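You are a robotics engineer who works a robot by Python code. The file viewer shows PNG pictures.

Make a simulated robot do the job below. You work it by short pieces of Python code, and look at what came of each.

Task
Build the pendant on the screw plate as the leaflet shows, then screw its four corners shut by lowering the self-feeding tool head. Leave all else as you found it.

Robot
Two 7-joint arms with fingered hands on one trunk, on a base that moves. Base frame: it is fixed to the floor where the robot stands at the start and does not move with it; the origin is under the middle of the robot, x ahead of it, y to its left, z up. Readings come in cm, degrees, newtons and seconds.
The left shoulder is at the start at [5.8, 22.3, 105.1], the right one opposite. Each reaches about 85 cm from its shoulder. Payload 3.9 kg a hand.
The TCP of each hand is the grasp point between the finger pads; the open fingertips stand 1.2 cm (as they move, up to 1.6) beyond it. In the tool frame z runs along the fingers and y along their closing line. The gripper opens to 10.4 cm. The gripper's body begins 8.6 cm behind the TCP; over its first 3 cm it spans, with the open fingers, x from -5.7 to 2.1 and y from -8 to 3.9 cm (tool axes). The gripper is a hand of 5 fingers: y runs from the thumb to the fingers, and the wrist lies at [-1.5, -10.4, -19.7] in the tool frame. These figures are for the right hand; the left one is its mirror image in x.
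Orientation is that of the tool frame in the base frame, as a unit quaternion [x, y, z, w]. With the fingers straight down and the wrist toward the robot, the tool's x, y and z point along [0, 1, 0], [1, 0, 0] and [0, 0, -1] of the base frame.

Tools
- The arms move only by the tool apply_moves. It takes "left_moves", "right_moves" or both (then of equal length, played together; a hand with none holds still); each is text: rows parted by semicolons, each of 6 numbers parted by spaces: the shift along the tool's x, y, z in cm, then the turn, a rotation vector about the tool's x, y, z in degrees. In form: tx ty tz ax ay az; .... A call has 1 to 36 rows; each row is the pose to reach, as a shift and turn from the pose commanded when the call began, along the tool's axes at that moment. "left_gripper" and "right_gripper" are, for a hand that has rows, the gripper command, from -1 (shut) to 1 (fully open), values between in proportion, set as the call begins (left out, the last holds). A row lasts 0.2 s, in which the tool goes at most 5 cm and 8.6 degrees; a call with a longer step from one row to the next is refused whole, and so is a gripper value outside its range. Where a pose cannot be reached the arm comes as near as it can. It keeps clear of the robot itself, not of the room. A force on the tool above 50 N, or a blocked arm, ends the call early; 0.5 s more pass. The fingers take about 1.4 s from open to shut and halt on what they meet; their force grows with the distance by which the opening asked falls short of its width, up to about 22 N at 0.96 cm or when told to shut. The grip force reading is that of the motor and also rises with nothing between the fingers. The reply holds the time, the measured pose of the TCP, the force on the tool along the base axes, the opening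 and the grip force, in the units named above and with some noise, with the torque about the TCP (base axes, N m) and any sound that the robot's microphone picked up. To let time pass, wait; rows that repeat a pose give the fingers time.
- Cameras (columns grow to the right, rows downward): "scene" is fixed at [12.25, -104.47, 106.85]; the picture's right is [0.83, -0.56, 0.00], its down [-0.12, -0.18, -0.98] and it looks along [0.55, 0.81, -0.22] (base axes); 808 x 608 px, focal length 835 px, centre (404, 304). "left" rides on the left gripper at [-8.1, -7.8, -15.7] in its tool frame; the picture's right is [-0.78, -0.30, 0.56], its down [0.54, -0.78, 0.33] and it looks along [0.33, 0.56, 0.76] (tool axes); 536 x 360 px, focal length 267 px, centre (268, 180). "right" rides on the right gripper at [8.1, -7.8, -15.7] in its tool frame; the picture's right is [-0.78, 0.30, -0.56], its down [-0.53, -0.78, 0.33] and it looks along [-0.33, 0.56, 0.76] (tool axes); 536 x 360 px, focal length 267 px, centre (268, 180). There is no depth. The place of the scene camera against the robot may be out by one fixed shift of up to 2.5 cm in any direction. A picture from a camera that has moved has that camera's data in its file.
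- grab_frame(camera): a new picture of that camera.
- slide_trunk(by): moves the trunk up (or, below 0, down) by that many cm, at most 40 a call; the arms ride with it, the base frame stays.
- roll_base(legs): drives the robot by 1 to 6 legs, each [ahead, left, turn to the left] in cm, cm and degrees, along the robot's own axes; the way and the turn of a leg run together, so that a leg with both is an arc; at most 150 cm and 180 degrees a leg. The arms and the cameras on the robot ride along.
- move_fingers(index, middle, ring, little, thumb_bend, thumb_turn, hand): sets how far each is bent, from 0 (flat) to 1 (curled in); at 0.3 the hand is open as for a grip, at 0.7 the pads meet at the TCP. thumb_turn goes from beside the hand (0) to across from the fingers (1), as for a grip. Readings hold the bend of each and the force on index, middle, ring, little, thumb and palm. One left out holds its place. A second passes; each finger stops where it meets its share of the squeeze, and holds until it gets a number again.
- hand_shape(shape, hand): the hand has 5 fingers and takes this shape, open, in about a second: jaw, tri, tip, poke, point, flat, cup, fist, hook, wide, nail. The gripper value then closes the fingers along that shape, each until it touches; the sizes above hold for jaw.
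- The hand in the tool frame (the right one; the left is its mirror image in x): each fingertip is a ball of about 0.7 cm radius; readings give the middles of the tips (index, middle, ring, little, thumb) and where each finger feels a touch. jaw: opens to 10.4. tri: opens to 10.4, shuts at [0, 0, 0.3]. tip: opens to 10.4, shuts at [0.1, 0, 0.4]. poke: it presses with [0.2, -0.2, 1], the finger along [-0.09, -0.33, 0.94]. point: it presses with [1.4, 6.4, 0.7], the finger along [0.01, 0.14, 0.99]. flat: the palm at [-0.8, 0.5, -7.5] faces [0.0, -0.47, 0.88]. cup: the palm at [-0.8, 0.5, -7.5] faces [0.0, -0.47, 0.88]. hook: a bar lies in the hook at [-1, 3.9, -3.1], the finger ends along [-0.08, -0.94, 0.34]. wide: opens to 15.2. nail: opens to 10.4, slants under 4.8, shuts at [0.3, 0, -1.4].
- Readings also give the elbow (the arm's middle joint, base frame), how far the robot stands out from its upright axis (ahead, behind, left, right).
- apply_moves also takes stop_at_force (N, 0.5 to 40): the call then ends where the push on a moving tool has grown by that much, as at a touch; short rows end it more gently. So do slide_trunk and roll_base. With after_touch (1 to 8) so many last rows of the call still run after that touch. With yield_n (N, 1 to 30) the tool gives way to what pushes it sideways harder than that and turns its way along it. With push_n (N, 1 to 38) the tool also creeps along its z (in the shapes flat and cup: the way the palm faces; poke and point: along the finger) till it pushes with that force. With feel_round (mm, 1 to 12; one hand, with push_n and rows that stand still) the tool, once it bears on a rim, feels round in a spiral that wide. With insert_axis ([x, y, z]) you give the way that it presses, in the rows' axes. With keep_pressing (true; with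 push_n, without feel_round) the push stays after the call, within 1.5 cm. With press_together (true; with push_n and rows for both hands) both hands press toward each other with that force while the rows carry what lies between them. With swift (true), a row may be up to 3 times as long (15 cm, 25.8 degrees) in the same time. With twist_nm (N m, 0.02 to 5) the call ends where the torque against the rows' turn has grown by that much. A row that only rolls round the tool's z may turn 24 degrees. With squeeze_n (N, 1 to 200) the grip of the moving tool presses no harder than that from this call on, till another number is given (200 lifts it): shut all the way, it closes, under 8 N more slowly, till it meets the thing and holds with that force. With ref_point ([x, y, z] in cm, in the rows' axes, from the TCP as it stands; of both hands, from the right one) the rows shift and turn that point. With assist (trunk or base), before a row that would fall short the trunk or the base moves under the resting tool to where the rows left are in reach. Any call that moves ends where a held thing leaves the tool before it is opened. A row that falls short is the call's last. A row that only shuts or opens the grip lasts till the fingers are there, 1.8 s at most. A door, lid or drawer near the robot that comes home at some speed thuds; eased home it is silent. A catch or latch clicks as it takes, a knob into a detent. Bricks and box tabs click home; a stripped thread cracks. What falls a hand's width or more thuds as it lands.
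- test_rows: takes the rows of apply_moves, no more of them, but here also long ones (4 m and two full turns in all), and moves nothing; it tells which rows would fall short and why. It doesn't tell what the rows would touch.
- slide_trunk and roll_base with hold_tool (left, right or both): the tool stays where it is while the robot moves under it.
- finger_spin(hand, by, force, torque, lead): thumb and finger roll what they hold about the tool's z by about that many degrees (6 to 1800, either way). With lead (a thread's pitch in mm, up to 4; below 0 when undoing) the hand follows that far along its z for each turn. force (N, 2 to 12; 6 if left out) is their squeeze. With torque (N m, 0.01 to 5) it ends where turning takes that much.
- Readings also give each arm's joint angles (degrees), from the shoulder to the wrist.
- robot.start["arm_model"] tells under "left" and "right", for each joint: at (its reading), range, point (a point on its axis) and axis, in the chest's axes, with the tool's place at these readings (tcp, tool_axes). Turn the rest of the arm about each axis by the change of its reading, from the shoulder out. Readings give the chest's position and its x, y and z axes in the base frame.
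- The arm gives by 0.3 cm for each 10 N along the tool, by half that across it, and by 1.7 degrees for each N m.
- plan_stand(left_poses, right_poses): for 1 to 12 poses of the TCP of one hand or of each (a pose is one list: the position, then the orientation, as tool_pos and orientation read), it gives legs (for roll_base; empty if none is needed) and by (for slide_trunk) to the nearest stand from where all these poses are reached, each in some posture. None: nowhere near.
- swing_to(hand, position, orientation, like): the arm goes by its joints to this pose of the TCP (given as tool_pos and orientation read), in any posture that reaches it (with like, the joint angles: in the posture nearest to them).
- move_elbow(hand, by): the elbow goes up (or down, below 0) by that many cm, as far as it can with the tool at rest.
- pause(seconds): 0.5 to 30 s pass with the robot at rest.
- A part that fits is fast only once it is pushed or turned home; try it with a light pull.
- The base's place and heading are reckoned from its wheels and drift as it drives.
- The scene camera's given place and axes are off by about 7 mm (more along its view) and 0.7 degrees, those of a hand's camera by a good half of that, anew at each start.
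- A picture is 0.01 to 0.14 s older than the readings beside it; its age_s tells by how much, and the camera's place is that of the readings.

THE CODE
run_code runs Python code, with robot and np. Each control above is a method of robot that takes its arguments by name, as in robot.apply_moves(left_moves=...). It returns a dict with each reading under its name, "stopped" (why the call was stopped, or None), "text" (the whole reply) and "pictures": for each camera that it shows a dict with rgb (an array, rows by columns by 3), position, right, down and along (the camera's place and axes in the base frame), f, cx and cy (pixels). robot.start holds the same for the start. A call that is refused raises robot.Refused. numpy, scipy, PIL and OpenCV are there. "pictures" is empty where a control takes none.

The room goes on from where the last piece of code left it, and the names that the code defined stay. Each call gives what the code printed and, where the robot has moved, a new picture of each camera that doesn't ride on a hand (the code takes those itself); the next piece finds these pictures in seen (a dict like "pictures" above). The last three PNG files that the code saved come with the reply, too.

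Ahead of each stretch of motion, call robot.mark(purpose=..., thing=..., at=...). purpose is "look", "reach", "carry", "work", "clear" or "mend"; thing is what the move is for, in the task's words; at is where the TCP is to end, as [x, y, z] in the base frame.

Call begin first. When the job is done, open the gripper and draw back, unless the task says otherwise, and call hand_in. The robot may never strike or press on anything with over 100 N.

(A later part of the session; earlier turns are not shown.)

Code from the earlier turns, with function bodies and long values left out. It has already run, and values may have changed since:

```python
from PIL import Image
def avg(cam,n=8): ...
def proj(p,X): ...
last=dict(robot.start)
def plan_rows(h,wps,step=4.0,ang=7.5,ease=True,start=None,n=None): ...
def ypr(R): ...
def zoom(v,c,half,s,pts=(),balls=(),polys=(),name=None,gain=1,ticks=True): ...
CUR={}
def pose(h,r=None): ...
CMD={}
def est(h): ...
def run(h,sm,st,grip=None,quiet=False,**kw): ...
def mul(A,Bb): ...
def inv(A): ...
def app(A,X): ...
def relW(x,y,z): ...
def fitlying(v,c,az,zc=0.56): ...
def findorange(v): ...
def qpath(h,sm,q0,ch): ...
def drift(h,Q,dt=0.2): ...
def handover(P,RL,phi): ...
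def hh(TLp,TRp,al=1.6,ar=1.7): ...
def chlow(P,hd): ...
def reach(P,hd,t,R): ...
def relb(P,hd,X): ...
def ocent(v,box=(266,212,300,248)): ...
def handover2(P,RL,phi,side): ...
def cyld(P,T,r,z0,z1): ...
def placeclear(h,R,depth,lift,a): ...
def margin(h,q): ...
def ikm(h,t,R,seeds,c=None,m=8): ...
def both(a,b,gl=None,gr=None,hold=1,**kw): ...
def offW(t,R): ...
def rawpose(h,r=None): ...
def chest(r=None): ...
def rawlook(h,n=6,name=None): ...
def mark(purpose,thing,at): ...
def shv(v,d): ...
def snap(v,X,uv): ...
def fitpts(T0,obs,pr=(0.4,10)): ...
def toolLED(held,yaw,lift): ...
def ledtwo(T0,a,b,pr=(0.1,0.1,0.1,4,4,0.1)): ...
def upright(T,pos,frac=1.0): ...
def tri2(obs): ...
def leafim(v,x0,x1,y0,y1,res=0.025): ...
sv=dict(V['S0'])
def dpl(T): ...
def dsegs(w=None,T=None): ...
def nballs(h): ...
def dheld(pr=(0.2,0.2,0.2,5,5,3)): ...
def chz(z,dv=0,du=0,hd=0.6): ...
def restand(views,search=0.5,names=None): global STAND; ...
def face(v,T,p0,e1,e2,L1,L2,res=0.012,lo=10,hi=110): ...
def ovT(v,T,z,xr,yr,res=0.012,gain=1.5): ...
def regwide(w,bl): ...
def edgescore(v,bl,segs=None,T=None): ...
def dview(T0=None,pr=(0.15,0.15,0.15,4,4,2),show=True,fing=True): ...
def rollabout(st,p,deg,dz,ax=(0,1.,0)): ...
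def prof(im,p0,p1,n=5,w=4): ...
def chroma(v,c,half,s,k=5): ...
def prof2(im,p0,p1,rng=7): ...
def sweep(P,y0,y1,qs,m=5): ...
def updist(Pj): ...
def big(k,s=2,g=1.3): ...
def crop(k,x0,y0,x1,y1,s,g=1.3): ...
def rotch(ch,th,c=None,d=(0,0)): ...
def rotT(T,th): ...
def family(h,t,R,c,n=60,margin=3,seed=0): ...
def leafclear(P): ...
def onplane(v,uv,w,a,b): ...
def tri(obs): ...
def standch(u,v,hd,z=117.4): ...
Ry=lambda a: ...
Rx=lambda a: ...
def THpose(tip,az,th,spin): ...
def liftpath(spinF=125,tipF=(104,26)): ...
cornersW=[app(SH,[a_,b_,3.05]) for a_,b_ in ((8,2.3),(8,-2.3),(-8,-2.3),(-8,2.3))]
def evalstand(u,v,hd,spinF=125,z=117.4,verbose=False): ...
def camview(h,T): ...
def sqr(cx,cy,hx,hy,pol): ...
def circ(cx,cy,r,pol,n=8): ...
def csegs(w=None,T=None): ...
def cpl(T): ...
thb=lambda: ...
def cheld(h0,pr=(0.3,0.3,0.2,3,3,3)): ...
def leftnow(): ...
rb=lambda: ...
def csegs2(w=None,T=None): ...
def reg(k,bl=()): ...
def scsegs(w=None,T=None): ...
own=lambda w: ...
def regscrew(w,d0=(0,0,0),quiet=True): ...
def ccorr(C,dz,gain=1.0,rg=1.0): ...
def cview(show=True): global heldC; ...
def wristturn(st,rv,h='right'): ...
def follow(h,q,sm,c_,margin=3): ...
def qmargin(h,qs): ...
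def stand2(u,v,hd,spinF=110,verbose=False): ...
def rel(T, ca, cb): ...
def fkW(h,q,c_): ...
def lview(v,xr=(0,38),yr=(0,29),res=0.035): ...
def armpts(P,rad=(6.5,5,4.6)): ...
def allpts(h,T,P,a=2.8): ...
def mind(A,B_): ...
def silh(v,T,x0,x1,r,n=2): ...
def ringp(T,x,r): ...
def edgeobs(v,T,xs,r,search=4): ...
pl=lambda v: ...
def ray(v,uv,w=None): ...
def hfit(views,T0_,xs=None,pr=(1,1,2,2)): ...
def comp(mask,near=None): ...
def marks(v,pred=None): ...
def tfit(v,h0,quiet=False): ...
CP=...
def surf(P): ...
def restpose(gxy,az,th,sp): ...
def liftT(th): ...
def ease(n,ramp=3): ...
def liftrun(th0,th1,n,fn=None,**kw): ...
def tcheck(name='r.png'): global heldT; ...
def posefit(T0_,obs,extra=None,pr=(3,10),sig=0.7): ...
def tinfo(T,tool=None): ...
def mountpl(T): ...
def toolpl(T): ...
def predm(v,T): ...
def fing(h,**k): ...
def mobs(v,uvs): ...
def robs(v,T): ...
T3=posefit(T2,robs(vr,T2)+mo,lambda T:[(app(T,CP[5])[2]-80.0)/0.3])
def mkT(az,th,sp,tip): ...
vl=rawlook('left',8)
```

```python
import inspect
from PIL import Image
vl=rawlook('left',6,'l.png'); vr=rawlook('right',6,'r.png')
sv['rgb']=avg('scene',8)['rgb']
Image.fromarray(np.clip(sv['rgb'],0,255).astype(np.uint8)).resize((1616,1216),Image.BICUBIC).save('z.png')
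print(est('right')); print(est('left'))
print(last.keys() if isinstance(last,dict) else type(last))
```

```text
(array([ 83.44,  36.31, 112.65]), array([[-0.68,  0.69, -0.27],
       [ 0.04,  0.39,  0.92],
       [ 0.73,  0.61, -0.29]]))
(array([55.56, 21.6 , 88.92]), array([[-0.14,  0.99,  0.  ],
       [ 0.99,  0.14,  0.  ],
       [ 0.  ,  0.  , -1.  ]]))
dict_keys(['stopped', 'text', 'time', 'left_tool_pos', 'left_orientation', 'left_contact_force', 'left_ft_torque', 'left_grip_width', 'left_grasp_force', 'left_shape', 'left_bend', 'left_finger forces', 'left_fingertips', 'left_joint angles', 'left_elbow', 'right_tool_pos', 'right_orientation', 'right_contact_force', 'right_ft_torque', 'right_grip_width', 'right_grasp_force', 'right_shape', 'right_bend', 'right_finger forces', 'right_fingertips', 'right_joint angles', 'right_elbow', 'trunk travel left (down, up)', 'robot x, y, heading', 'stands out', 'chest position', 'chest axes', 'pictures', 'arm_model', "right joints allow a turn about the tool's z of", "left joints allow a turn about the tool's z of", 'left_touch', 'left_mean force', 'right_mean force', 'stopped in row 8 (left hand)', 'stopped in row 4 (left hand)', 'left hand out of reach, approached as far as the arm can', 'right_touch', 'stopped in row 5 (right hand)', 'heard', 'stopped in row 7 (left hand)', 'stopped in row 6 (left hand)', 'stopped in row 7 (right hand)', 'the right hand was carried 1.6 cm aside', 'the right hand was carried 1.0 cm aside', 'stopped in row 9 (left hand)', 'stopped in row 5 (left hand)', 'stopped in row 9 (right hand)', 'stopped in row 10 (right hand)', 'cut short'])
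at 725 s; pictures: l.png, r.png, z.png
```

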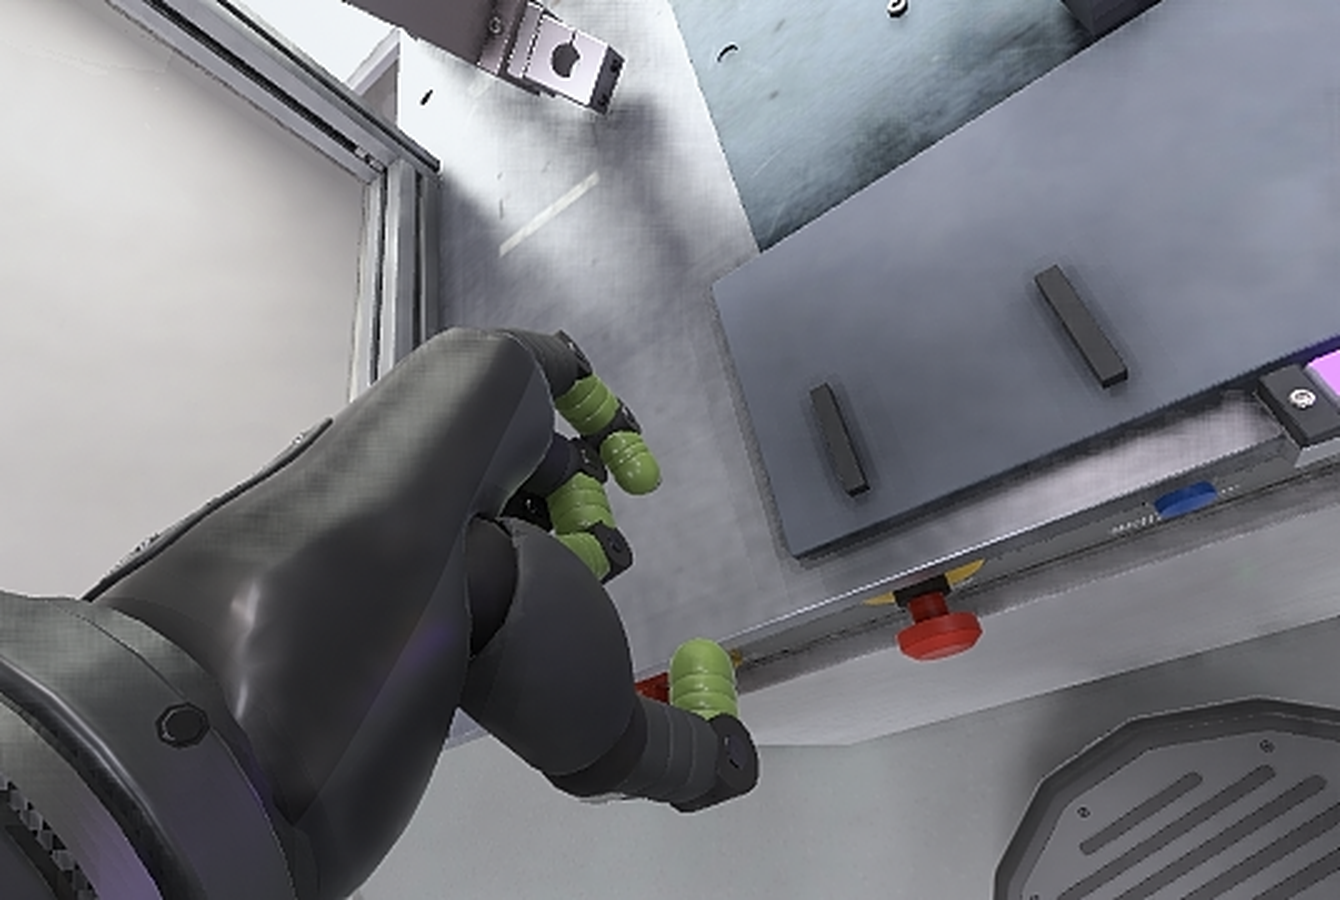

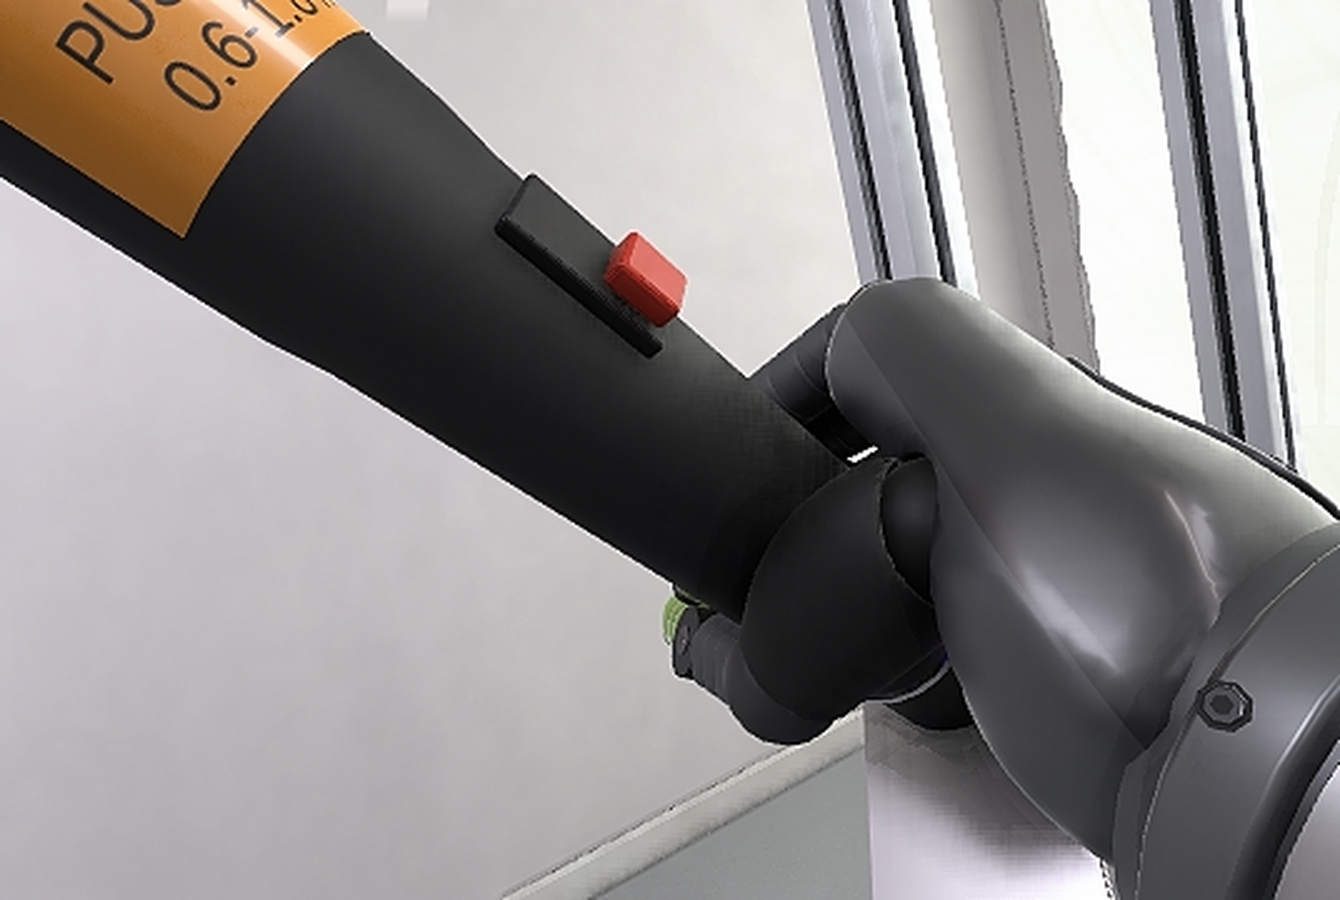

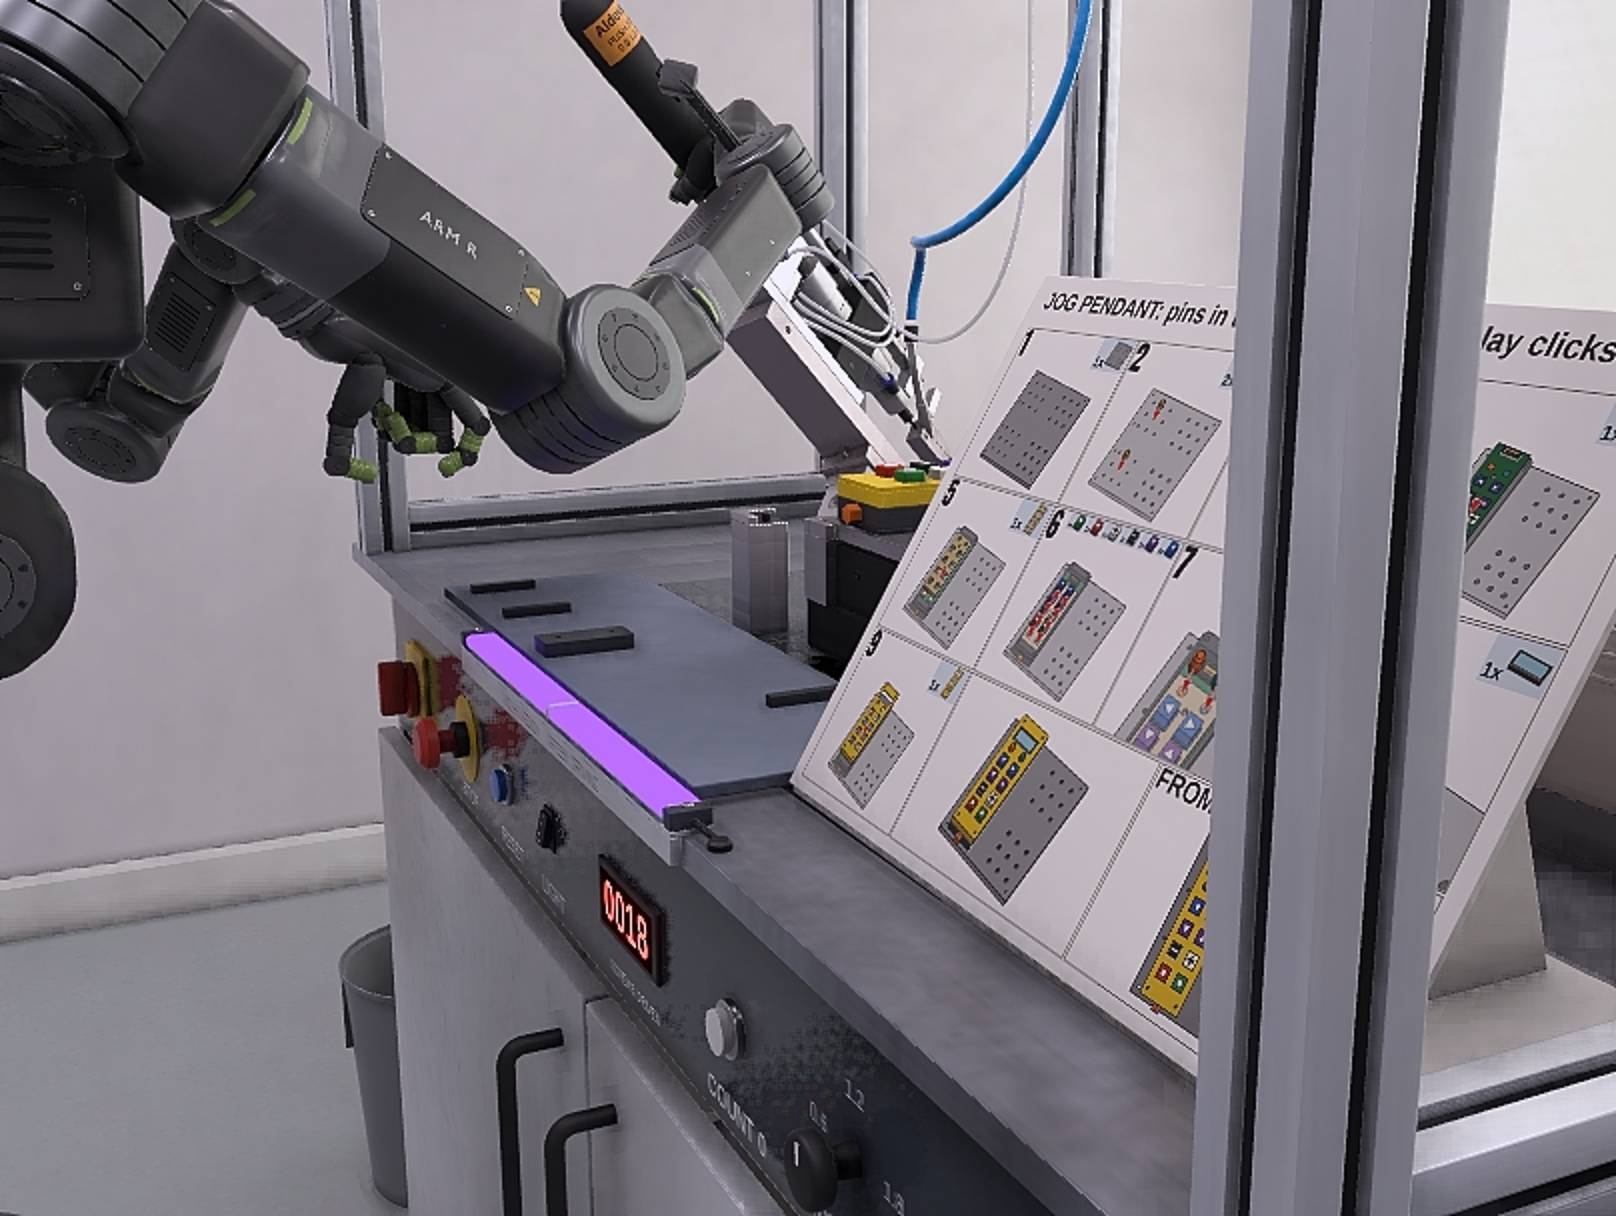

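```python
mc=[(217.5,5),(209.5,30),(243.5,18.5),(235.5,42),(250,24),(242.5,45.5)]
ob=robs(vr,T3)
print(ob)
try:
    om=mobs(vl,mc); print(om)
except Exception as e: print('ERR',e)
print(last['text'])
```

```text
': 268.0, 'cy': 180.0, 'position': array([ 48.93,  12.67, 105.18]), 'right': array([-0.18, -0.81, -0.56]), 'down': array([-0.84,  0.42, -0.33]), 'along': array([ 0.51,  0.41, -0.76]), 'k': 'L455', 'nomask': True, 'tips': array([[-0.06,  3.1 , -1.42],
       [ 0.93, -0.35, -4.72],
       [ 2.46, -0.68, -5.45],
       [ 3.59, -0.8 , -6.2 ],
       [-0.08, -3.07, -1.42]]), 't_raw': (array([55.72, 21.89, 88.82]), array([[-0.14,  0.99,  0.  ],
       [ 0.99,  0.14,  0.  ],
       [ 0.  ,  0.  , -1.  ]])), 'tool': (array([55.61, 21.71, 88.84]), array([[-0.14,  0.99,  0.  ],
       [ 0.99,  0.14,  0.  ],
       [ 0.  ,  0.  , -1.  ]]))}, array([-19.  , -17.5 ,   1.85]), array([243.5,  18.5])), ({'rgb': array([[[204, 203, 201],
        [203, 201, 199],
        [201, 200, 198],
        ...,
        [148, 155, 174],
        [149, 154, 174],
        [149, 154, 174]],

       [[206, 204, 202],
        [205, 203, 202],
        [204, 203, 201],
        ...,
        [148, 155, 175],
        [148, 155, 174],
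        [146, 152, 172]],

       [[208, 205, 204],
        [207, 204, 203],
        [207, 205, 203],
        ...,
        [148, 155, 174],
        [149, 156, 175],
        [148, 155, 174]],

       ...,

       [[ 50,  50,  57],
        [ 51,  50,  56],
        [ 51,  51,  56],
        ...,
        [ 98,  97, 102],
        [ 97,  97, 102],
        [ 96,  96, 100]],

       [[ 51,  50,  57],
        [ 51,  50,  56],
        [ 51,  50,  56],
        ...,
        [ 96,  96, 101],
        [ 97,  97, 102],
        [ 95,  94,  99]],

       [[ 51,  50,  57],
        [ 50,  49,  55],
        [ 51,  50,  56],
        ...,
        [ 97,  96, 101],
        [ 97,  96, 102],
        [ 96,  96, 101]]], shape=(360, 536, 3), dtype=uint8), 'h': 'left', 'stand': 6, 'c0': array([ 48.65,  12.88, 104.55]), 'A0': array([[-0.18, -0.85,  0.5 ],
       [-0.81,  0.42,  0.41],
       [-0.56, -0.33, -0.76]]), 'f': 267.2, 'cx': 268.0, 'cy': 180.0, 'position': array([ 48.93,  12.67, 105.18]), 'right': array([-0.18, -0.81, -0.56]), 'down': array([-0.84,  0.42, -0.33]), 'along': array([ 0.51,  0.41, -0.76]), 'k': 'L455', 'nomask': True, 'tips': array([[-0.06,  3.1 , -1.42],
       [ 0.93, -0.35, -4.72],
       [ 2.46, -0.68, -5.45],
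       [ 3.59, -0.8 , -6.2 ],
       [-0.08, -3.07, -1.42]]), 't_raw': (array([55.72, 21.89, 88.82]), array([[-0.14,  0.99,  0.  ],
       [ 0.99,  0.14,  0.  ],
       [ 0.  ,  0.  , -1.  ]])), 'tool': (array([55.61, 21.71, 88.84]), array([[-0.14,  0.99,  0.  ],
       [ 0.99,  0.14,  0.  ],
       [ 0.  ,  0.  , -1.  ]]))}, array([-19.  , -17.5 ,  -1.85]), array([235.5,  42. ])), ({'rgb': array([[[204, 203, 201],
        [203, 201, 199],
        [201, 200, 198],
        ...,
        [148, 155, 174],
        [149, 154, 174],
        [149, 154, 174]],

       [[206, 204, 202],
        [205, 203, 202],
        [204, 203, 201],
        ...,
        [148, 155, 175],
        [148, 155, 174],
        [146, 152, 172]],

       [[208, 205, 204],
        [207, 204, 203],
        [207, 205, 203],
        ...,
        [148, 155, 174],
        [149, 156, 175],
        [148, 155, 174]],

       ...,

       [[ 50,  50,  57],
        [ 51,  50,  56],
        [ 51,  51,  56],
        ...,
        [ 98,  97, 102],
        [ 97,  97, 102],
        [ 96,  96, 100]],

       [[ 51,  50,  57],
        [ 51,  50,  56],
        [ 51,  50,  56],
        ...,
        [ 96,  96, 101],
        [ 97,  97, 102],
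        [ 95,  94,  99]],

       [[ 51,  50,  57],
        [ 50,  49,  55],
        [ 51,  50,  56],
        ...,
        [ 97,  96, 101],
        [ 97,  96, 102],
        [ 96,  96, 101]]], shape=(360, 536, 3), dtype=uint8), 'h': 'left', 'stand': 6, 'c0': array([ 48.65,  12.88, 104.55]), 'A0': array([[-0.18, -0.85,  0.5 ],
       [-0.81,  0.42,  0.41],
       [-0.56, -0.33, -0.76]]), 'f': 267.2, 'cx': 268.0, 'cy': 180.0, 'position': array([ 48.93,  12.67, 105.18]), 'right': array([-0.18, -0.81, -0.56]), 'down': array([-0.84,  0.42, -0.33]), 'along': array([ 0.51,  0.41, -0.76]), 'k': 'L455', 'nomask': True, 'tips': array([[-0.06,  3.1 , -1.42],
       [ 0.93, -0.35, -4.72],
       [ 2.46, -0.68, -5.45],
       [ 3.59, -0.8 , -6.2 ],
       [-0.08, -3.07, -1.42]]), 't_raw': (array([55.72, 21.89, 88.82]), array([[-0.14,  0.99,  0.  ],
       [ 0.99,  0.14,  0.  ],
       [ 0.  ,  0.  , -1.  ]])), 'tool': (array([55.61, 21.71, 88.84]), array([[-0.14,  0.99,  0.  ],
       [ 0.99,  0.14,  0.  ],
       [ 0.  ,  0.  , -1.  ]]))}, array([-15.3 , -17.5 ,   1.85]), array([250,  24])), ({'rgb': array([[[204, 203, 201],
        [203, 201, 199],
        [201, 200, 198],
        ...,
        [148, 155, 174],
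        [149, 154, 174],
        [149, 154, 174]],

       [[206, 204, 202],
        [205, 203, 202],
        [204, 203, 201],
        ...,
        [148, 155, 175],
        [148, 155, 174],
        [146, 152, 172]],

       [[208, 205, 204],
        [207, 204, 203],
        [207, 205, 203],
        ...,
        [148, 155, 174],
        [149, 156, 175],
        [148, 155, 174]],

       ...,

       [[ 50,  50,  57],
        [ 51,  50,  56],
        [ 51,  51,  56],
        ...,
        [ 98,  97, 102],
        [ 97,  97, 102],
        [ 96,  96, 100]],

       [[ 51,  50,  57],
        [ 51,  50,  56],
        [ 51,  50,  56],
        ...,
        [ 96,  96, 101],
        [ 97,  97, 102],
        [ 95,  94,  99]],

       [[ 51,  50,  57],
        [ 50,  49,  55],
        [ 51,  50,  56],
        ...,
        [ 97,  96, 101],
        [ 97,  96, 102],
        [ 96,  96, 101]]], shape=(360, 536, 3), dtype=uint8), 'h': 'left', 'stand': 6, 'c0': array([ 48.65,  12.88, 104.55]), 'A0': array([[-0.18, -0.85,  0.5 ],
       [-0.81,  0.42,  0.41],
       [-0.56, -0.33, -0.76]]), 'f': 267.2, 'cx': 268.0, 'cy': 180.0, 'position': array([ 48.93,  12.67, 105.18]), 'right': array([-0.18, -0.81, -0.56]), 'down': array([-0.84,  0.42, -0.33]), 'along': array([ 0.51,  0.41, -0.76]), 'k': 'L455', 'nomask': True, 'tips': array([[-0.06,  3.1 , -1.42],
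       [ 0.93, -0.35, -4.72],
       [ 2.46, -0.68, -5.45],
       [ 3.59, -0.8 , -6.2 ],
       [-0.08, -3.07, -1.42]]), 't_raw': (array([55.72, 21.89, 88.82]), array([[-0.14,  0.99,  0.  ],
       [ 0.99,  0.14,  0.  ],
       [ 0.  ,  0.  , -1.  ]])), 'tool': (array([55.61, 21.71, 88.84]), array([[-0.14,  0.99,  0.  ],
       [ 0.99,  0.14,  0.  ],
       [ 0.  ,  0.  , -1.  ]]))}, array([-15.3 , -17.5 ,  -1.85]), array([242.5,  45.5]))]
time: 725.1
left_tool_pos: [58.14, 13.11, 88.82]
left_orientation: [0.713, 0.701, 0.002, 0.0]
left_contact_force: [-0.3, 1.4, -0.3]
left_mean force: [-0.07, 0.13, -0.13]
left_ft_torque: [0.02, -0.03, 0.02]
left_grip_width: 4.7
left_grasp_force: 0.0
left_shape: nail
left_bend: [0.6, 0.93, 0.95, 0.97, 0.39, 1.0]
left_finger forces: [0.0, 0.0, 0.1, 0.0, 0.0, 0.0]
left_fingertips: [[-0.06, 3.1, -1.42], [0.93, -0.35, -4.72], [2.46, -0.68, -5.45], [3.59, -0.8, -6.2], [-0.08, -3.07, -1.42]]
left_joint angles: [42.2, 16.8, -67.6, 134.0, 12.8, -112.9, 65.5]
left_elbow: [44.19, 40.5, 93.22]
right_tool_pos: [87.66, 23.04, 112.5]
right_orientation: [0.293, 0.747, 0.524, -0.286]
right_contact_force: [-1.2, 4.0, -0.9]
right_mean force: [-1.81, 4.5, -0.23]
right_ft_torque: [0.72, -0.48, 0.33]
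right_grip_width: 1.17
right_grasp_force: 28.2
right_shape: fingers
right_bend: [0.85, 0.84, 0.82, 0.77, 0.58, 1.0]
right_finger forces: [8.6, 0.0, 7.0, 12.3, 28.3, 0.0]
right_fingertips: [[0.28, -1.72, -2.65], [-1.02, -1.52, -2.37], [-2.43, -1.8, -2.41], [-3.68, -0.67, -2.13], [-1.09, -1.84, -0.31]]
right_touch: [[0.31, -1.6, -3.01], -, [-2.5, -1.52, -2.73], [-4.67, 0.62, -3.47], [0.74, -2.64, -6.5]]
right_joint angles: [54.1, 7.7, -24.8, 71.9, 94.7, -38.8, -8.6]
right_elbow: [59.53, -13.41, 98.65]
trunk travel left (down, up): [-28.9, 10.3]
robot x, y, heading: [26.52, 6.78, 10.3]
stands out: [68.4, 37.3, 37.6, 32.7]
chest position: [24.94, 6.73, 117.51]
chest axes: [[0.9833, 0.1775, -0.0413], [-0.1777, 0.9841, -0.0009], [0.0405, 0.0082, 0.9991]]
at 725 s; pictures: none, as the robot has not moved
```

```python
print([(np.round(o[1],2),np.round(o[2],1)) for o in ob])
T4=posefit(T3, ob+om, lambda T:[(app(T,CP[5])[2]-80)/0.3])
if isinstance(T4,tuple) and len(T4)==2 and np.shape(T4[0])==(3,): pass
else: print(type(T4))
heldT=tinfo(T4)
print(np.round(T4[0],2)); print(np.round(T4[1],3))
print(np.round([app(T4,c) for c in CP],1))
for o in ob+om:
    print(np.round(np.array(proj(o[0],app(T4,o[1]))).ravel()-o[2],1),end=' ')
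```

```text
[(array([-51.94,   0.05,   2.71]), array([255.1, 113.2])), (array([-56.97,  -1.99,   0.04]), array([73. , 93.2]))]
res [ 0.2 -1.6 -0.1  1.1 -0.9  1.2  0.2  0.4  0.3 -1.1  0.1  0.   0.5 -0.3  0.2  0.9  0.2]
az,th,spin [ 7.  47.2 60.5] tip [114.43  35.27  79.79] corner z [80.05 81.29] [93.22 25.58 80.05] grip x -45.21 axis in tool [-0.24 -1.3  -4.67] rot [-11.8   5.7   3.3]
[114.43  35.27  79.79]
[[ 0.67  0.57  0.47]
 [ 0.08  0.57 -0.82]
 [-0.73  0.59  0.34]]
[[114.4  35.3  79.8]
 [100.4  32.1  83.6]
 [ 99.   30.7  82.2]
 [ 97.1  28.9  81.3]
 [ 99.3  25.1  82.8]
 [ 93.2  25.6  80.1]
 [ 94.9  22.6  81.3]
 [ 91.   35.9 106.1]
 [ 82.3  29.9 103.5]]
[ 0.2 -1.1] [-0.1  0.8] [-0.6  0.8] [0.1 0.3] [ 0.2 -0.8] [0.1 0. ] [ 0.4 -0.2] [0.2 0.6]
at 725 s; pictures: none, as the robot has not moved
```

```python
def fr():
    print('t',last['time'],'bend',last['right_bend'],'ff',last['right_finger forces'],'F',last.get('right_contact_force'),'T',last['right_ft_torque'])
    print(' touch',last.get('right_touch'),'\n tips',last['right_fingertips'])
robot.mark(purpose='reach',thing='tool head',at=list(last['right_tool_pos']))
r=fing('right',middle=1.0)
fr()
```

```text
right t=726.2 [ 83.25  36.33 112.47] ypr [29.57 38.41 68.92] F [-1.67  4.08 -2.  ] T [ 1.08 -0.49  0.31] w 1.1 g 36.2 ff [7.4, 8.1, 6.4, 16.4, 34.8, 0.0] q [53.8, 7.5, -24.5, 71.9, 95.0, -38.7, -9.4] elb [60.97 -3.66 98.67]
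  >> right_mean force [-1.44, 4.74, -0.96]
  >> right_touch [[0.33, -1.48, -2.95], [-1.02, -1.72, -2.74], [-2.46, -1.37, -2.82], [-4.76, 0.7, -3.56], [0.21, -2.61, -6.22]]
[[0.31, -1.83, -2.57], [-1.0, -1.57, -2.5], [-2.43, -1.8, -2.41], [-3.68, -0.57, -2.16], [-0.93, -1.75, -0.4]] [0.85, 0.84, 0.83, 0.77, 0.54, 1.0]
t 726.2 bend [0.85, 0.84, 0.83, 0.77, 0.54, 1.0] ff [7.4, 8.1, 6.4, 16.4, 34.8, 0.0] F [-1.0, 4.3, -2.0] T [0.99, -0.66, 0.31]
 touch [[0.33, -1.48, -2.95], [-1.02, -1.72, -2.74], [-2.46, -1.37, -2.82], [-4.76, 0.7, -3.56], [0.21, -2.61, -6.22]] 
 tips [[0.31, -1.83, -2.57], [-1.0, -1.57, -2.5], [-2.43, -1.8, -2.41], [-3.68, -0.57, -2.16], [-0.93, -1.75, -0.4]]
at 726 s; pictures: scene
```

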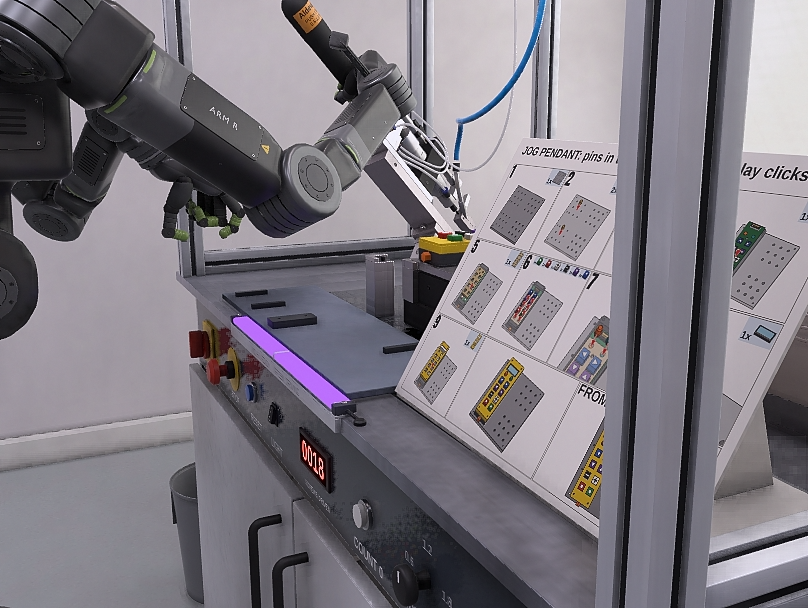

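```python
vl=rawlook('left',6); vr=rawlook('right',6)
Tp=mul(CUR['right'],heldT)
print(marks(vr,predm(vr,Tp)),predm(vr,Tp))
T4=posefit(T4, robs(vr,T4)+mobs(vl,mc), lambda T:[(app(T,CP[5])[2]-80)/0.3])
heldT=tinfo(T4)
ch=chest(); q0=np.array(last['right_joint angles'])
def handof(T): return mul(T,inv(heldT))
for spE in (100,115,130):
    sm=[]
    for s in np.linspace(0,1,25):
        th=47+s*(85-47); sp=60.5+(spE-60.5)*s; tip=np.array([114.4,35.3,80])*(1-s)+np.array([95,30,80])*s
        sm.append(handof(mkT(7+5*s,th,sp,tip)))
    q,em,out=follow('right',q0,sm,ch)
    print('spE',spE,'err',round(em,2))
    for i in (0,6,12,18,24): print('  ',np.round(out[i][0]),np.round(out[i][1][3]),np.round(sm[i][0]),np.round(ypr(sm[i][1])))
    for psi in (-90,-105,-120,-135,-150):
        qq=q; 
        for c in (cornersW[0],cornersW[2]):
            H=handof(mkT(0,90,-psi,np.array(c)+[0,0,0]))
            s2=plan_rows('right',[H],2,4,start=sm[-1])
            qq,em,o2=follow('right',q,s2,ch)
            print('     psi',psi,np.round(c),'err',round(em,2),np.round(qq),np.round(o2[-1][1][3]))
```

```text
{'red': array([260.08, 110.42]), 'lf': array([82.5 , 90.17]), 'lr': array([ 0.75, 35.  ])} {'blue': array([476.12, 336.33]), 'red': array([255.23, 112.08]), 'lf': array([72.94, 94.03]), 'lr': array([-58.02,   2.74])}
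res [ 0.2 -1.3 -0.1  0.9 -0.7  1.2  0.3  0.2  0.2 -1.   0.  -0.1  0.4 -0.3  0.1  0.7 -0.3]
az,th,spin [ 7.1 47.2 60.7] tip [114.75  35.31  79.67] corner z [79.91 81.14] [93.51 25.68 79.91] grip x -45.35 axis in tool [-0.23 -1.08 -4.73] rot [-11.9   5.7   3. ]
spE 100 err 0.02
   [ 54.   8. -25.  72.  95. -39.  -9.] [61. -4. 98.] [ 83.  36. 113.] [30. 38. 69.]
   [ 56.  11. -27.  79.  82. -30.  19.] [ 62.  -5. 100.] [ 85.  35. 118.] [17. 31. 79.]
   [ 58.   9. -24.  81.  57. -32.  50.] [ 62.  -4. 100.] [ 87.  34. 122.] [ 7. 22. 85.]
   [ 60.   2. -17.  81.  36. -41.  70.] [ 62.  -1. 101.] [ 90.  34. 124.] [-2. 12. 87.]
   [ 64.  -3. -13.  78.  20. -50.  83.] [ 62.   2. 104.] [ 93.  34. 125.] [-10.   2.  86.]
     psi -90 [94. -7. 92.] err 0.0 [ 78.  32.   7.  74.  55. -79.  65.] [ 66. -17. 112.]
     psi -90 [ 78. -12.  92.] err 0.0 [  67.   36.   23.  108.   63. -101.   83.] [ 64. -20. 108.]
     psi -105 [94. -7. 92.] err 0.0 [ 75.  29.   7.  84.  37. -78.  77.] [ 66. -15. 111.]
     psi -105 [ 78. -12.  92.] err 0.0 [  68.   33.   21.  116.   45. -104.   87.] [ 65. -18. 108.]
     psi -120 [94. -7. 92.] err 0.0 [ 74.  24.   5.  90.  17. -79.  86.] [ 67. -13. 110.]
     psi -120 [ 78. -12.  92.] err 0.0 [  69.   29.   16.  121.   25. -108.   89.] [ 66. -16. 108.]
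     psi -135 [94. -7. 92.] err 0.0 [ 74.  19.   2.  92.  -4. -81.  93.] [ 67. -10. 110.]
     psi -135 [ 78. -12.  92.] err 0.0 [  71.   25.    9.  124.    4. -111.   89.] [ 66. -13. 108.]
     psi -150 [94. -7. 92.] err 0.0 [ 75.  14.  -1.  90. -24. -83. 100.] [ 67.  -7. 110.]
     psi -150 [ 78. -12.  92.] err 0.0 [  71.   21.    2.  123.  -18. -111.   89.] [ 66. -11. 108.]
spE 115 err 0.0
   [ 54.   8. -25.  72.  95. -39.  -9.] [61. -4. 98.] [ 83.  36. 113.] [30. 38. 69.]
   [ 54.  10. -27.  80.  76. -27.  24.] [62. -5. 99.] [ 85.  35. 118.] [13. 31. 81.]
   [ 53.   1. -17.  85.  40. -33.  56.] [60. -1. 98.] [ 88.  34. 122.] [-1. 21. 88.]
   [ 55. -11.  -7.  85.  13. -43.  71.] [ 58.   6. 100.] [ 91.  34. 124.] [-13.  11.  90.]
   [ 61. -20.  -0.  80. -11. -50.  84.] [ 57.  10. 103.] [ 94.  33. 125.] [-25.   2.  87.]
     psi -90 [94. -7. 92.] err 0.0 [ 81.  20.  23.  74.  40. -89.  57.] [ 67. -11. 113.]
     psi -90 [ 78. -12.  92.] err 0.0 [  73.   26.   29.  108.   52. -112.   76.] [ 66. -14. 110.]
     psi -105 [94. -7. 92.] err 0.0 [ 78.  15.  22.  84.  24. -86.  64.] [ 67.  -8. 112.]
     psi -105 [ 78. -12.  92.] err 0.02 [  73.   23.   26.  116.   35. -112.   78.] [ 66. -13. 109.]
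     psi -120 [94. -7. 92.] err 0.0 [ 77.  10.  20.  90.   5. -82.  70.] [ 67.  -5. 111.]
     psi -120 [ 78. -12.  92.] err 0.01 [  73.   19.   21.  121.   16. -112.   78.] [ 67. -10. 109.]
     psi -135 [94. -7. 92.] err 0.0 [ 76.   5.  17.  92. -15. -79.  77.] [ 66.  -2. 110.]
     psi -135 [ 78. -12.  92.] err 0.0 [  76.    6.   20.  124.  -14. -109.   67.] [ 66.  -3. 110.]
     psi -150 [94. -7. 92.] err 0.0 [ 77.   0.  14.  90. -36. -75.  86.] [ 65.   1. 110.]
     psi -150 [ 78. -12.  92.] err 0.0 [  75.    0.   15.  123.  -35. -101.   68.] [ 65.   1. 109.]
spE 130 err 0.01
   [ 54.   8. -25.  72.  95. -39.  -9.] [61. -4. 98.] [ 83.  36. 113.] [30. 38. 69.]
   [ 52.   9. -26.  82.  68. -24.  29.] [61. -5. 98.] [ 85.  35. 118.] [ 9. 31. 84.]
   [ 49.  -9.  -9.  87.  26. -33.  56.] [57.  4. 97.] [ 88.  34. 122.] [-9. 21. 91.]
   [ 53. -20.  -3.  86.  -9. -40.  79.] [ 55.  10. 100.] [ 92.  33. 124.] [-24.  10.  92.]
   [ 61. -20.  -8.  77. -35. -53. 108.] [ 57.  10. 103.] [ 95.  32. 125.] [-40.   1.  88.]
     psi -90 [94. -7. 92.] err 0.0 [ 80.  22.  20.  74.  43. -87.  59.] [ 67. -12. 113.]
     psi -90 [ 78. -12.  92.] err 0.01 [  73.   26.   29.  108.   52. -112.   76.] [ 66. -14. 110.]
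     psi -105 [94. -7. 92.] err 0.0 [ 77.  18.  19.  84.  27. -84.  67.] [ 67.  -9. 111.]
     psi -105 [ 78. -12.  92.] err 0.0 [  73.   23.   26.  116.   35. -112.   78.] [ 66. -13. 109.]
     psi -120 [94. -7. 92.] err 0.0 [ 76.  13.  17.  90.   8. -82.  74.] [ 67.  -7. 110.]
     psi -120 [ 78. -12.  92.] err 0.01 [  73.   19.   21.  121.   16. -112.   78.] [ 67. -10. 109.]
     psi -135 [94. -7. 92.] err 0.0 [ 75.   8.  14.  92. -12. -79.  81.] [ 66.  -4. 110.]
     psi -135 [ 78. -12.  92.] err 0.0 [  75.    7.   19.  124.  -12. -109.   68.] [ 66.  -3. 110.]
     psi -150 [94. -7. 92.] err 0.0 [ 76.   4.  11.  90. -33. -77.  89.] [ 66.  -1. 110.]
     psi -150 [ 78. -12.  92.] err 0.0 [  74.    2.   13.  123.  -33. -102.   70.] [ 65.  -1. 109.]
at 727 s; pictures: none, as the robot has not moved
```

```python
def raiseT(th):
    s=(th-47.2)/(85-47.2); tip=np.array([114.75,35.31,79.67])*(1-s)+np.array([96,31,80.0])*s
    tip=tip+[0,0,np.interp(th,[47.2,52,85],[0,0.85,1.15])]
    return mkT(7.1+3*s,th,60.7+(104-60.7)*s,tip)
def pathrun(Ts,hold=3,**kw):
    """Ts: tool-head poses, the first one = the present one; the hand makes the same change"""
    st=pose('right');H0=handof(Ts[0]);sm=[]
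    dp=st[0]-H0[0];dr=st[1]@H0[1].T
    for T in Ts[1:]:
        p,Q=handof(T);sm.append((p+dp,dr@Q))
    return sm+[sm[-1]]*hold,st
for th in (47.2,50,55,63,75,85): print(th,np.round(app(raiseT(th),CP[5:7]),1).tolist())
Ts=[raiseT(47.2)]+[raiseT(47.2+(63-47.2)*s) for s in ease(14)]
sm,st=pathrun(Ts)
mark('carry','tool head',sm[-1][0])
r=run('right',sm,st);CMD.pop('right',None);fr()
vl=rawlook('left',6,'l.png'); vr=rawlook('right',6,'r.png')
Tp=mul(CUR['right'],heldT)
print(marks(vr,predm(vr,Tp)));tinfo(Tp);
```

```text
47.2 [[93.5, 25.7, 79.9], [95.2, 22.6, 81.1]]
50 [[91.8, 26.1, 81.3], [93.5, 23.0, 82.3]]
55 [[88.9, 27.0, 83.4], [90.4, 23.8, 84.1]]
63 [[84.8, 28.7, 86.4], [86.0, 25.2, 86.8]]
75 [[80.0, 31.4, 91.2], [80.5, 27.7, 91.2]]
85 [[77.4, 33.8, 95.0], [77.2, 30.1, 94.9]]
right t=730.1 [ 87.28  35.59 120.83] ypr [ 6.86 25.82 85.48] F [  3.61   1.5  -26.8 ] T [ 2.14 -1.38  0.4 ] w 1.4 g 42.0 ff [8.8, 7.7, 6.6, 22.5, 38.4, 0.1] q [59.7, 11.9, -32.1, 79.7, 59.9, -22.4, 49.7] elb [ 62.8   -5.33 101.14]
  >> right_mean force [3.48, 0.79, -26.91]
  >> right_touch [[0.3, -1.48, -3.11], [-1.01, -1.95, -2.89], [-2.26, -1.67, -2.92], [-5.0, 0.81, -3.76], [0.24, -2.62, -6.42]]
t 730.1 bend [0.86, 0.85, 0.84, 0.76, 0.53, 1.0] ff [8.8, 7.7, 6.6, 22.5, 38.4, 0.1] F [3.8, 0.9, -26.8] T [1.89, -1.7, 0.4]
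 touch [[0.3, -1.48, -3.11], [-1.01, -1.95, -2.89], [-2.26, -1.67, -2.92], [-5.0, 0.81, -3.76], [0.24, -2.62, -6.42]] 
 tips [[0.29, -1.86, -2.79], [-0.99, -1.72, -2.73], [-2.37, -2.01, -2.7], [-3.81, -0.43, -2.08], [-1.26, -1.72, -0.35]]
{'red': array([276.59, 137.62]), 'lf': array([116.  , 129.75]), 'lr': array([ 3.75, 63.  ])}
az,th,spin [10.1 62.  81. ] tip [107.88  34.32  80.35] corner z [85.62 85.89] [85.69 29.46 85.62] grip x -45.35 axis in tool [-0.23 -1.08 -4.73] rot [-11.9   5.7   3. ]
at 731 s; pictures: scene, l.png, r.png
```

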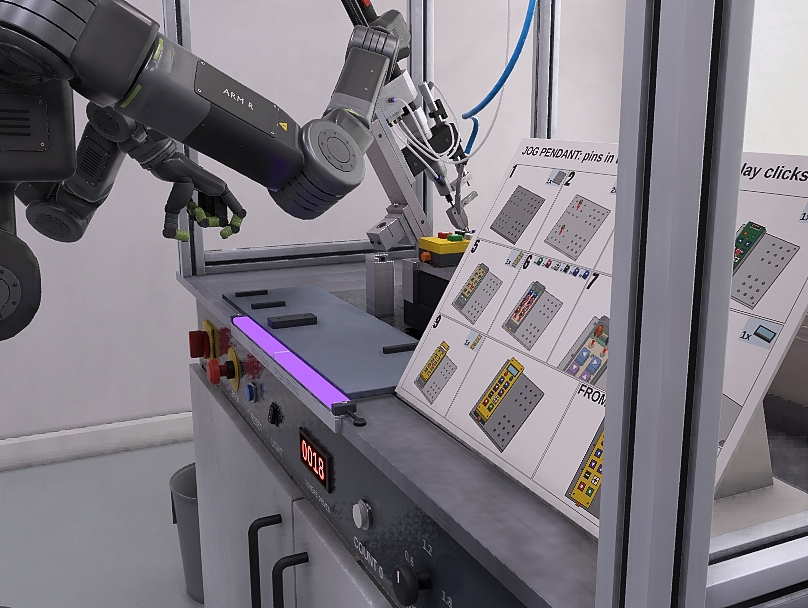

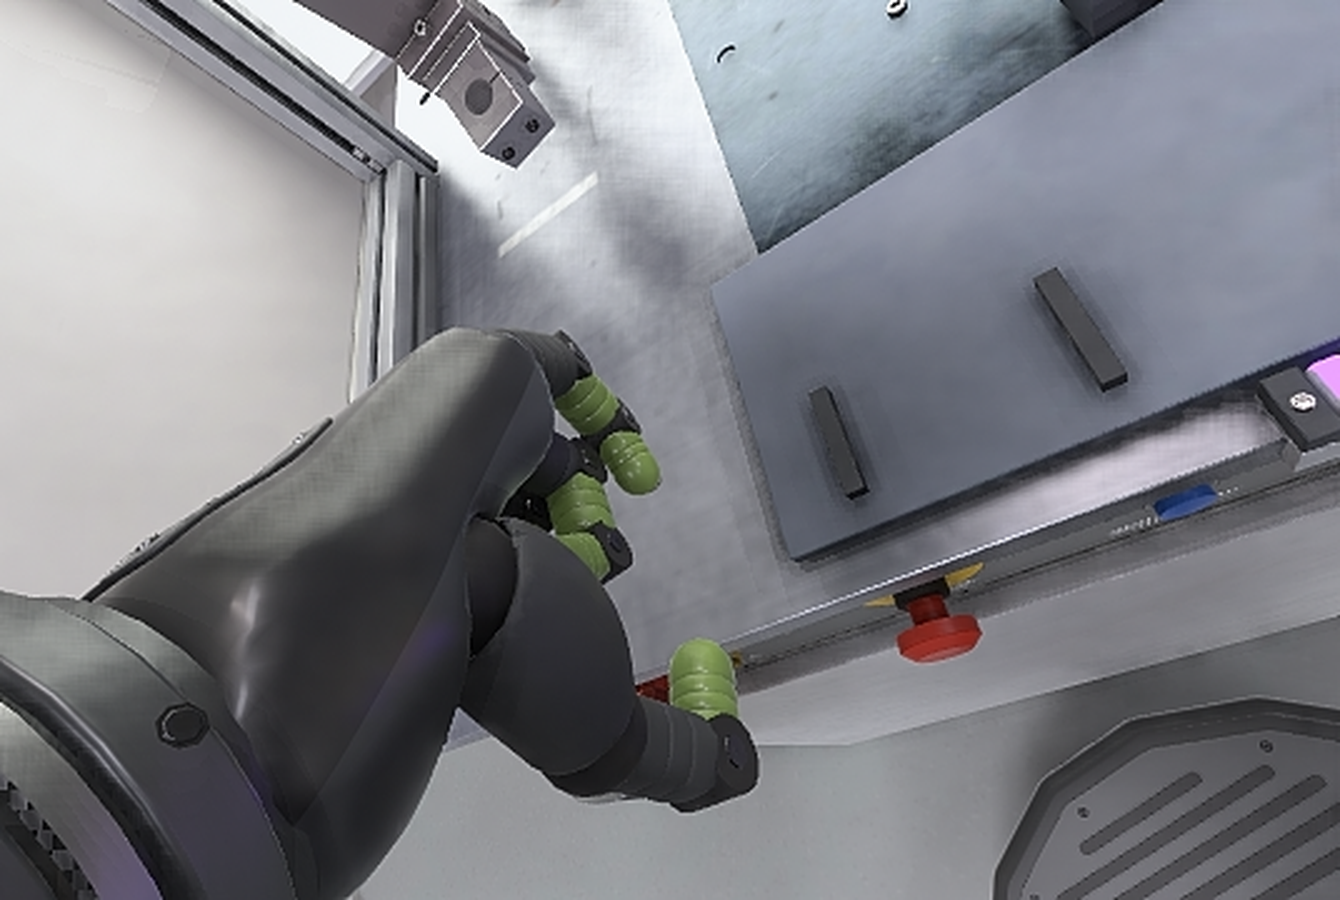

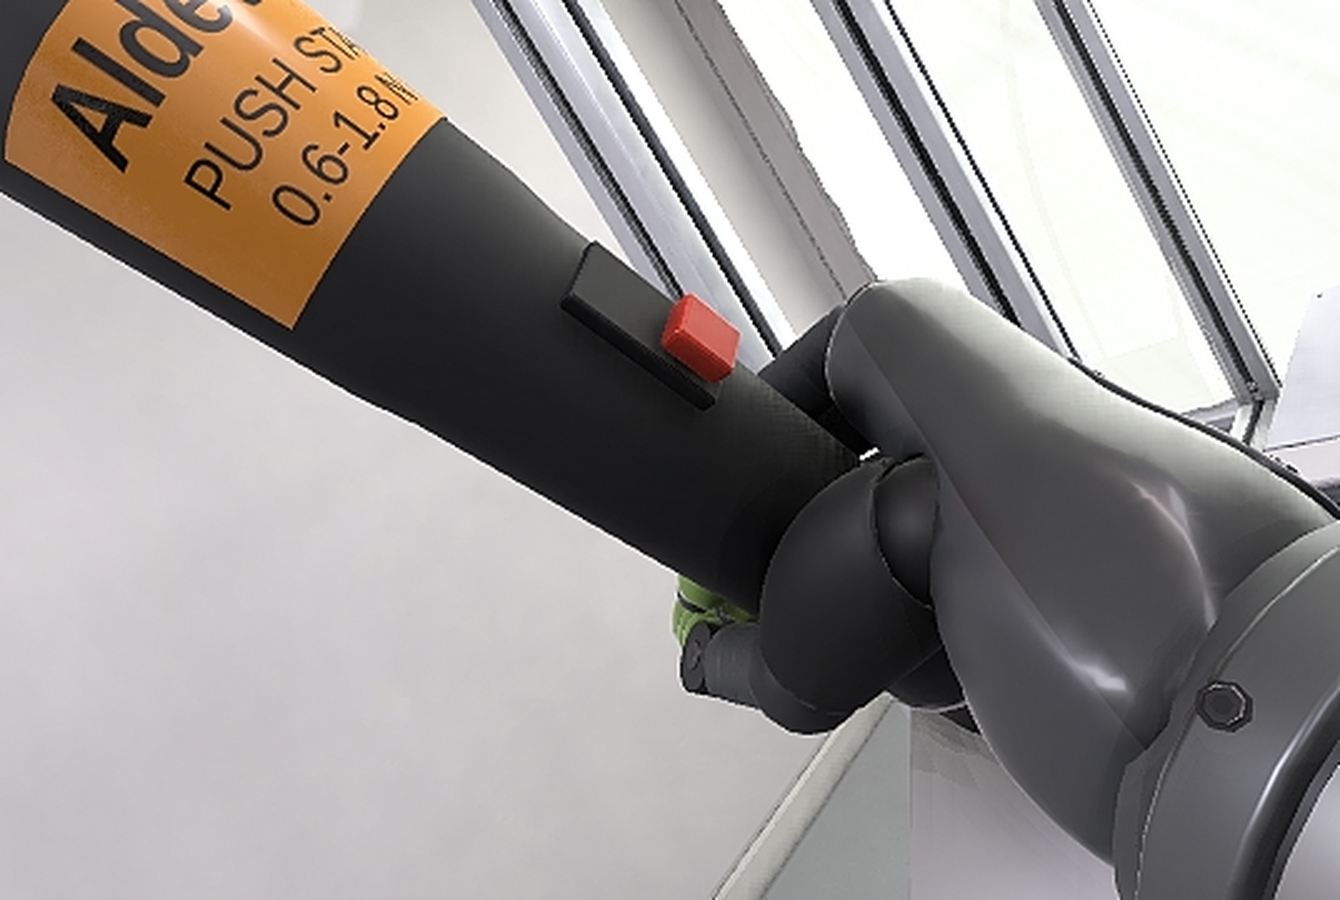

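```python
mc=[(191.2,18),(174,35.2),(209.2,41.2),(192.8,59.2),(222,49.2),(206,66.8)]
T5=posefit(Tp, robs(vr,Tp)+mobs(vl,mc))
h5=tinfo(T5)
a=zoom(vl,(195,45),45,10,polys=toolpl(T5))
b=zoom(sv,(420,170),90,5,polys=toolpl(T5)) if False else None
sv['rgb']=avg('scene',8)['rgb']
b=zoom(sv,(420,170),90,5,polys=toolpl(T5))
Image.fromarray(np.hstack([a,b])).save('z.png')
```

```text
res [ 0.4 -2.1 -0.1  1.7 -1.6 -2.5  0.9  1.8 -0.8 -0.9 -0.7  1.6  0.6  0.5  1.4  0.9]
az,th,spin [ 4.3 60.4 82.8] tip [110.03  32.32  79.84] corner z [84.46 84.69] [87.27 30.23 84.46] grip x -46.76 axis in tool [-0.17 -0.96 -4.76] rot [-4.9  3.   4.2]
at 731 s; pictures: z.png
```

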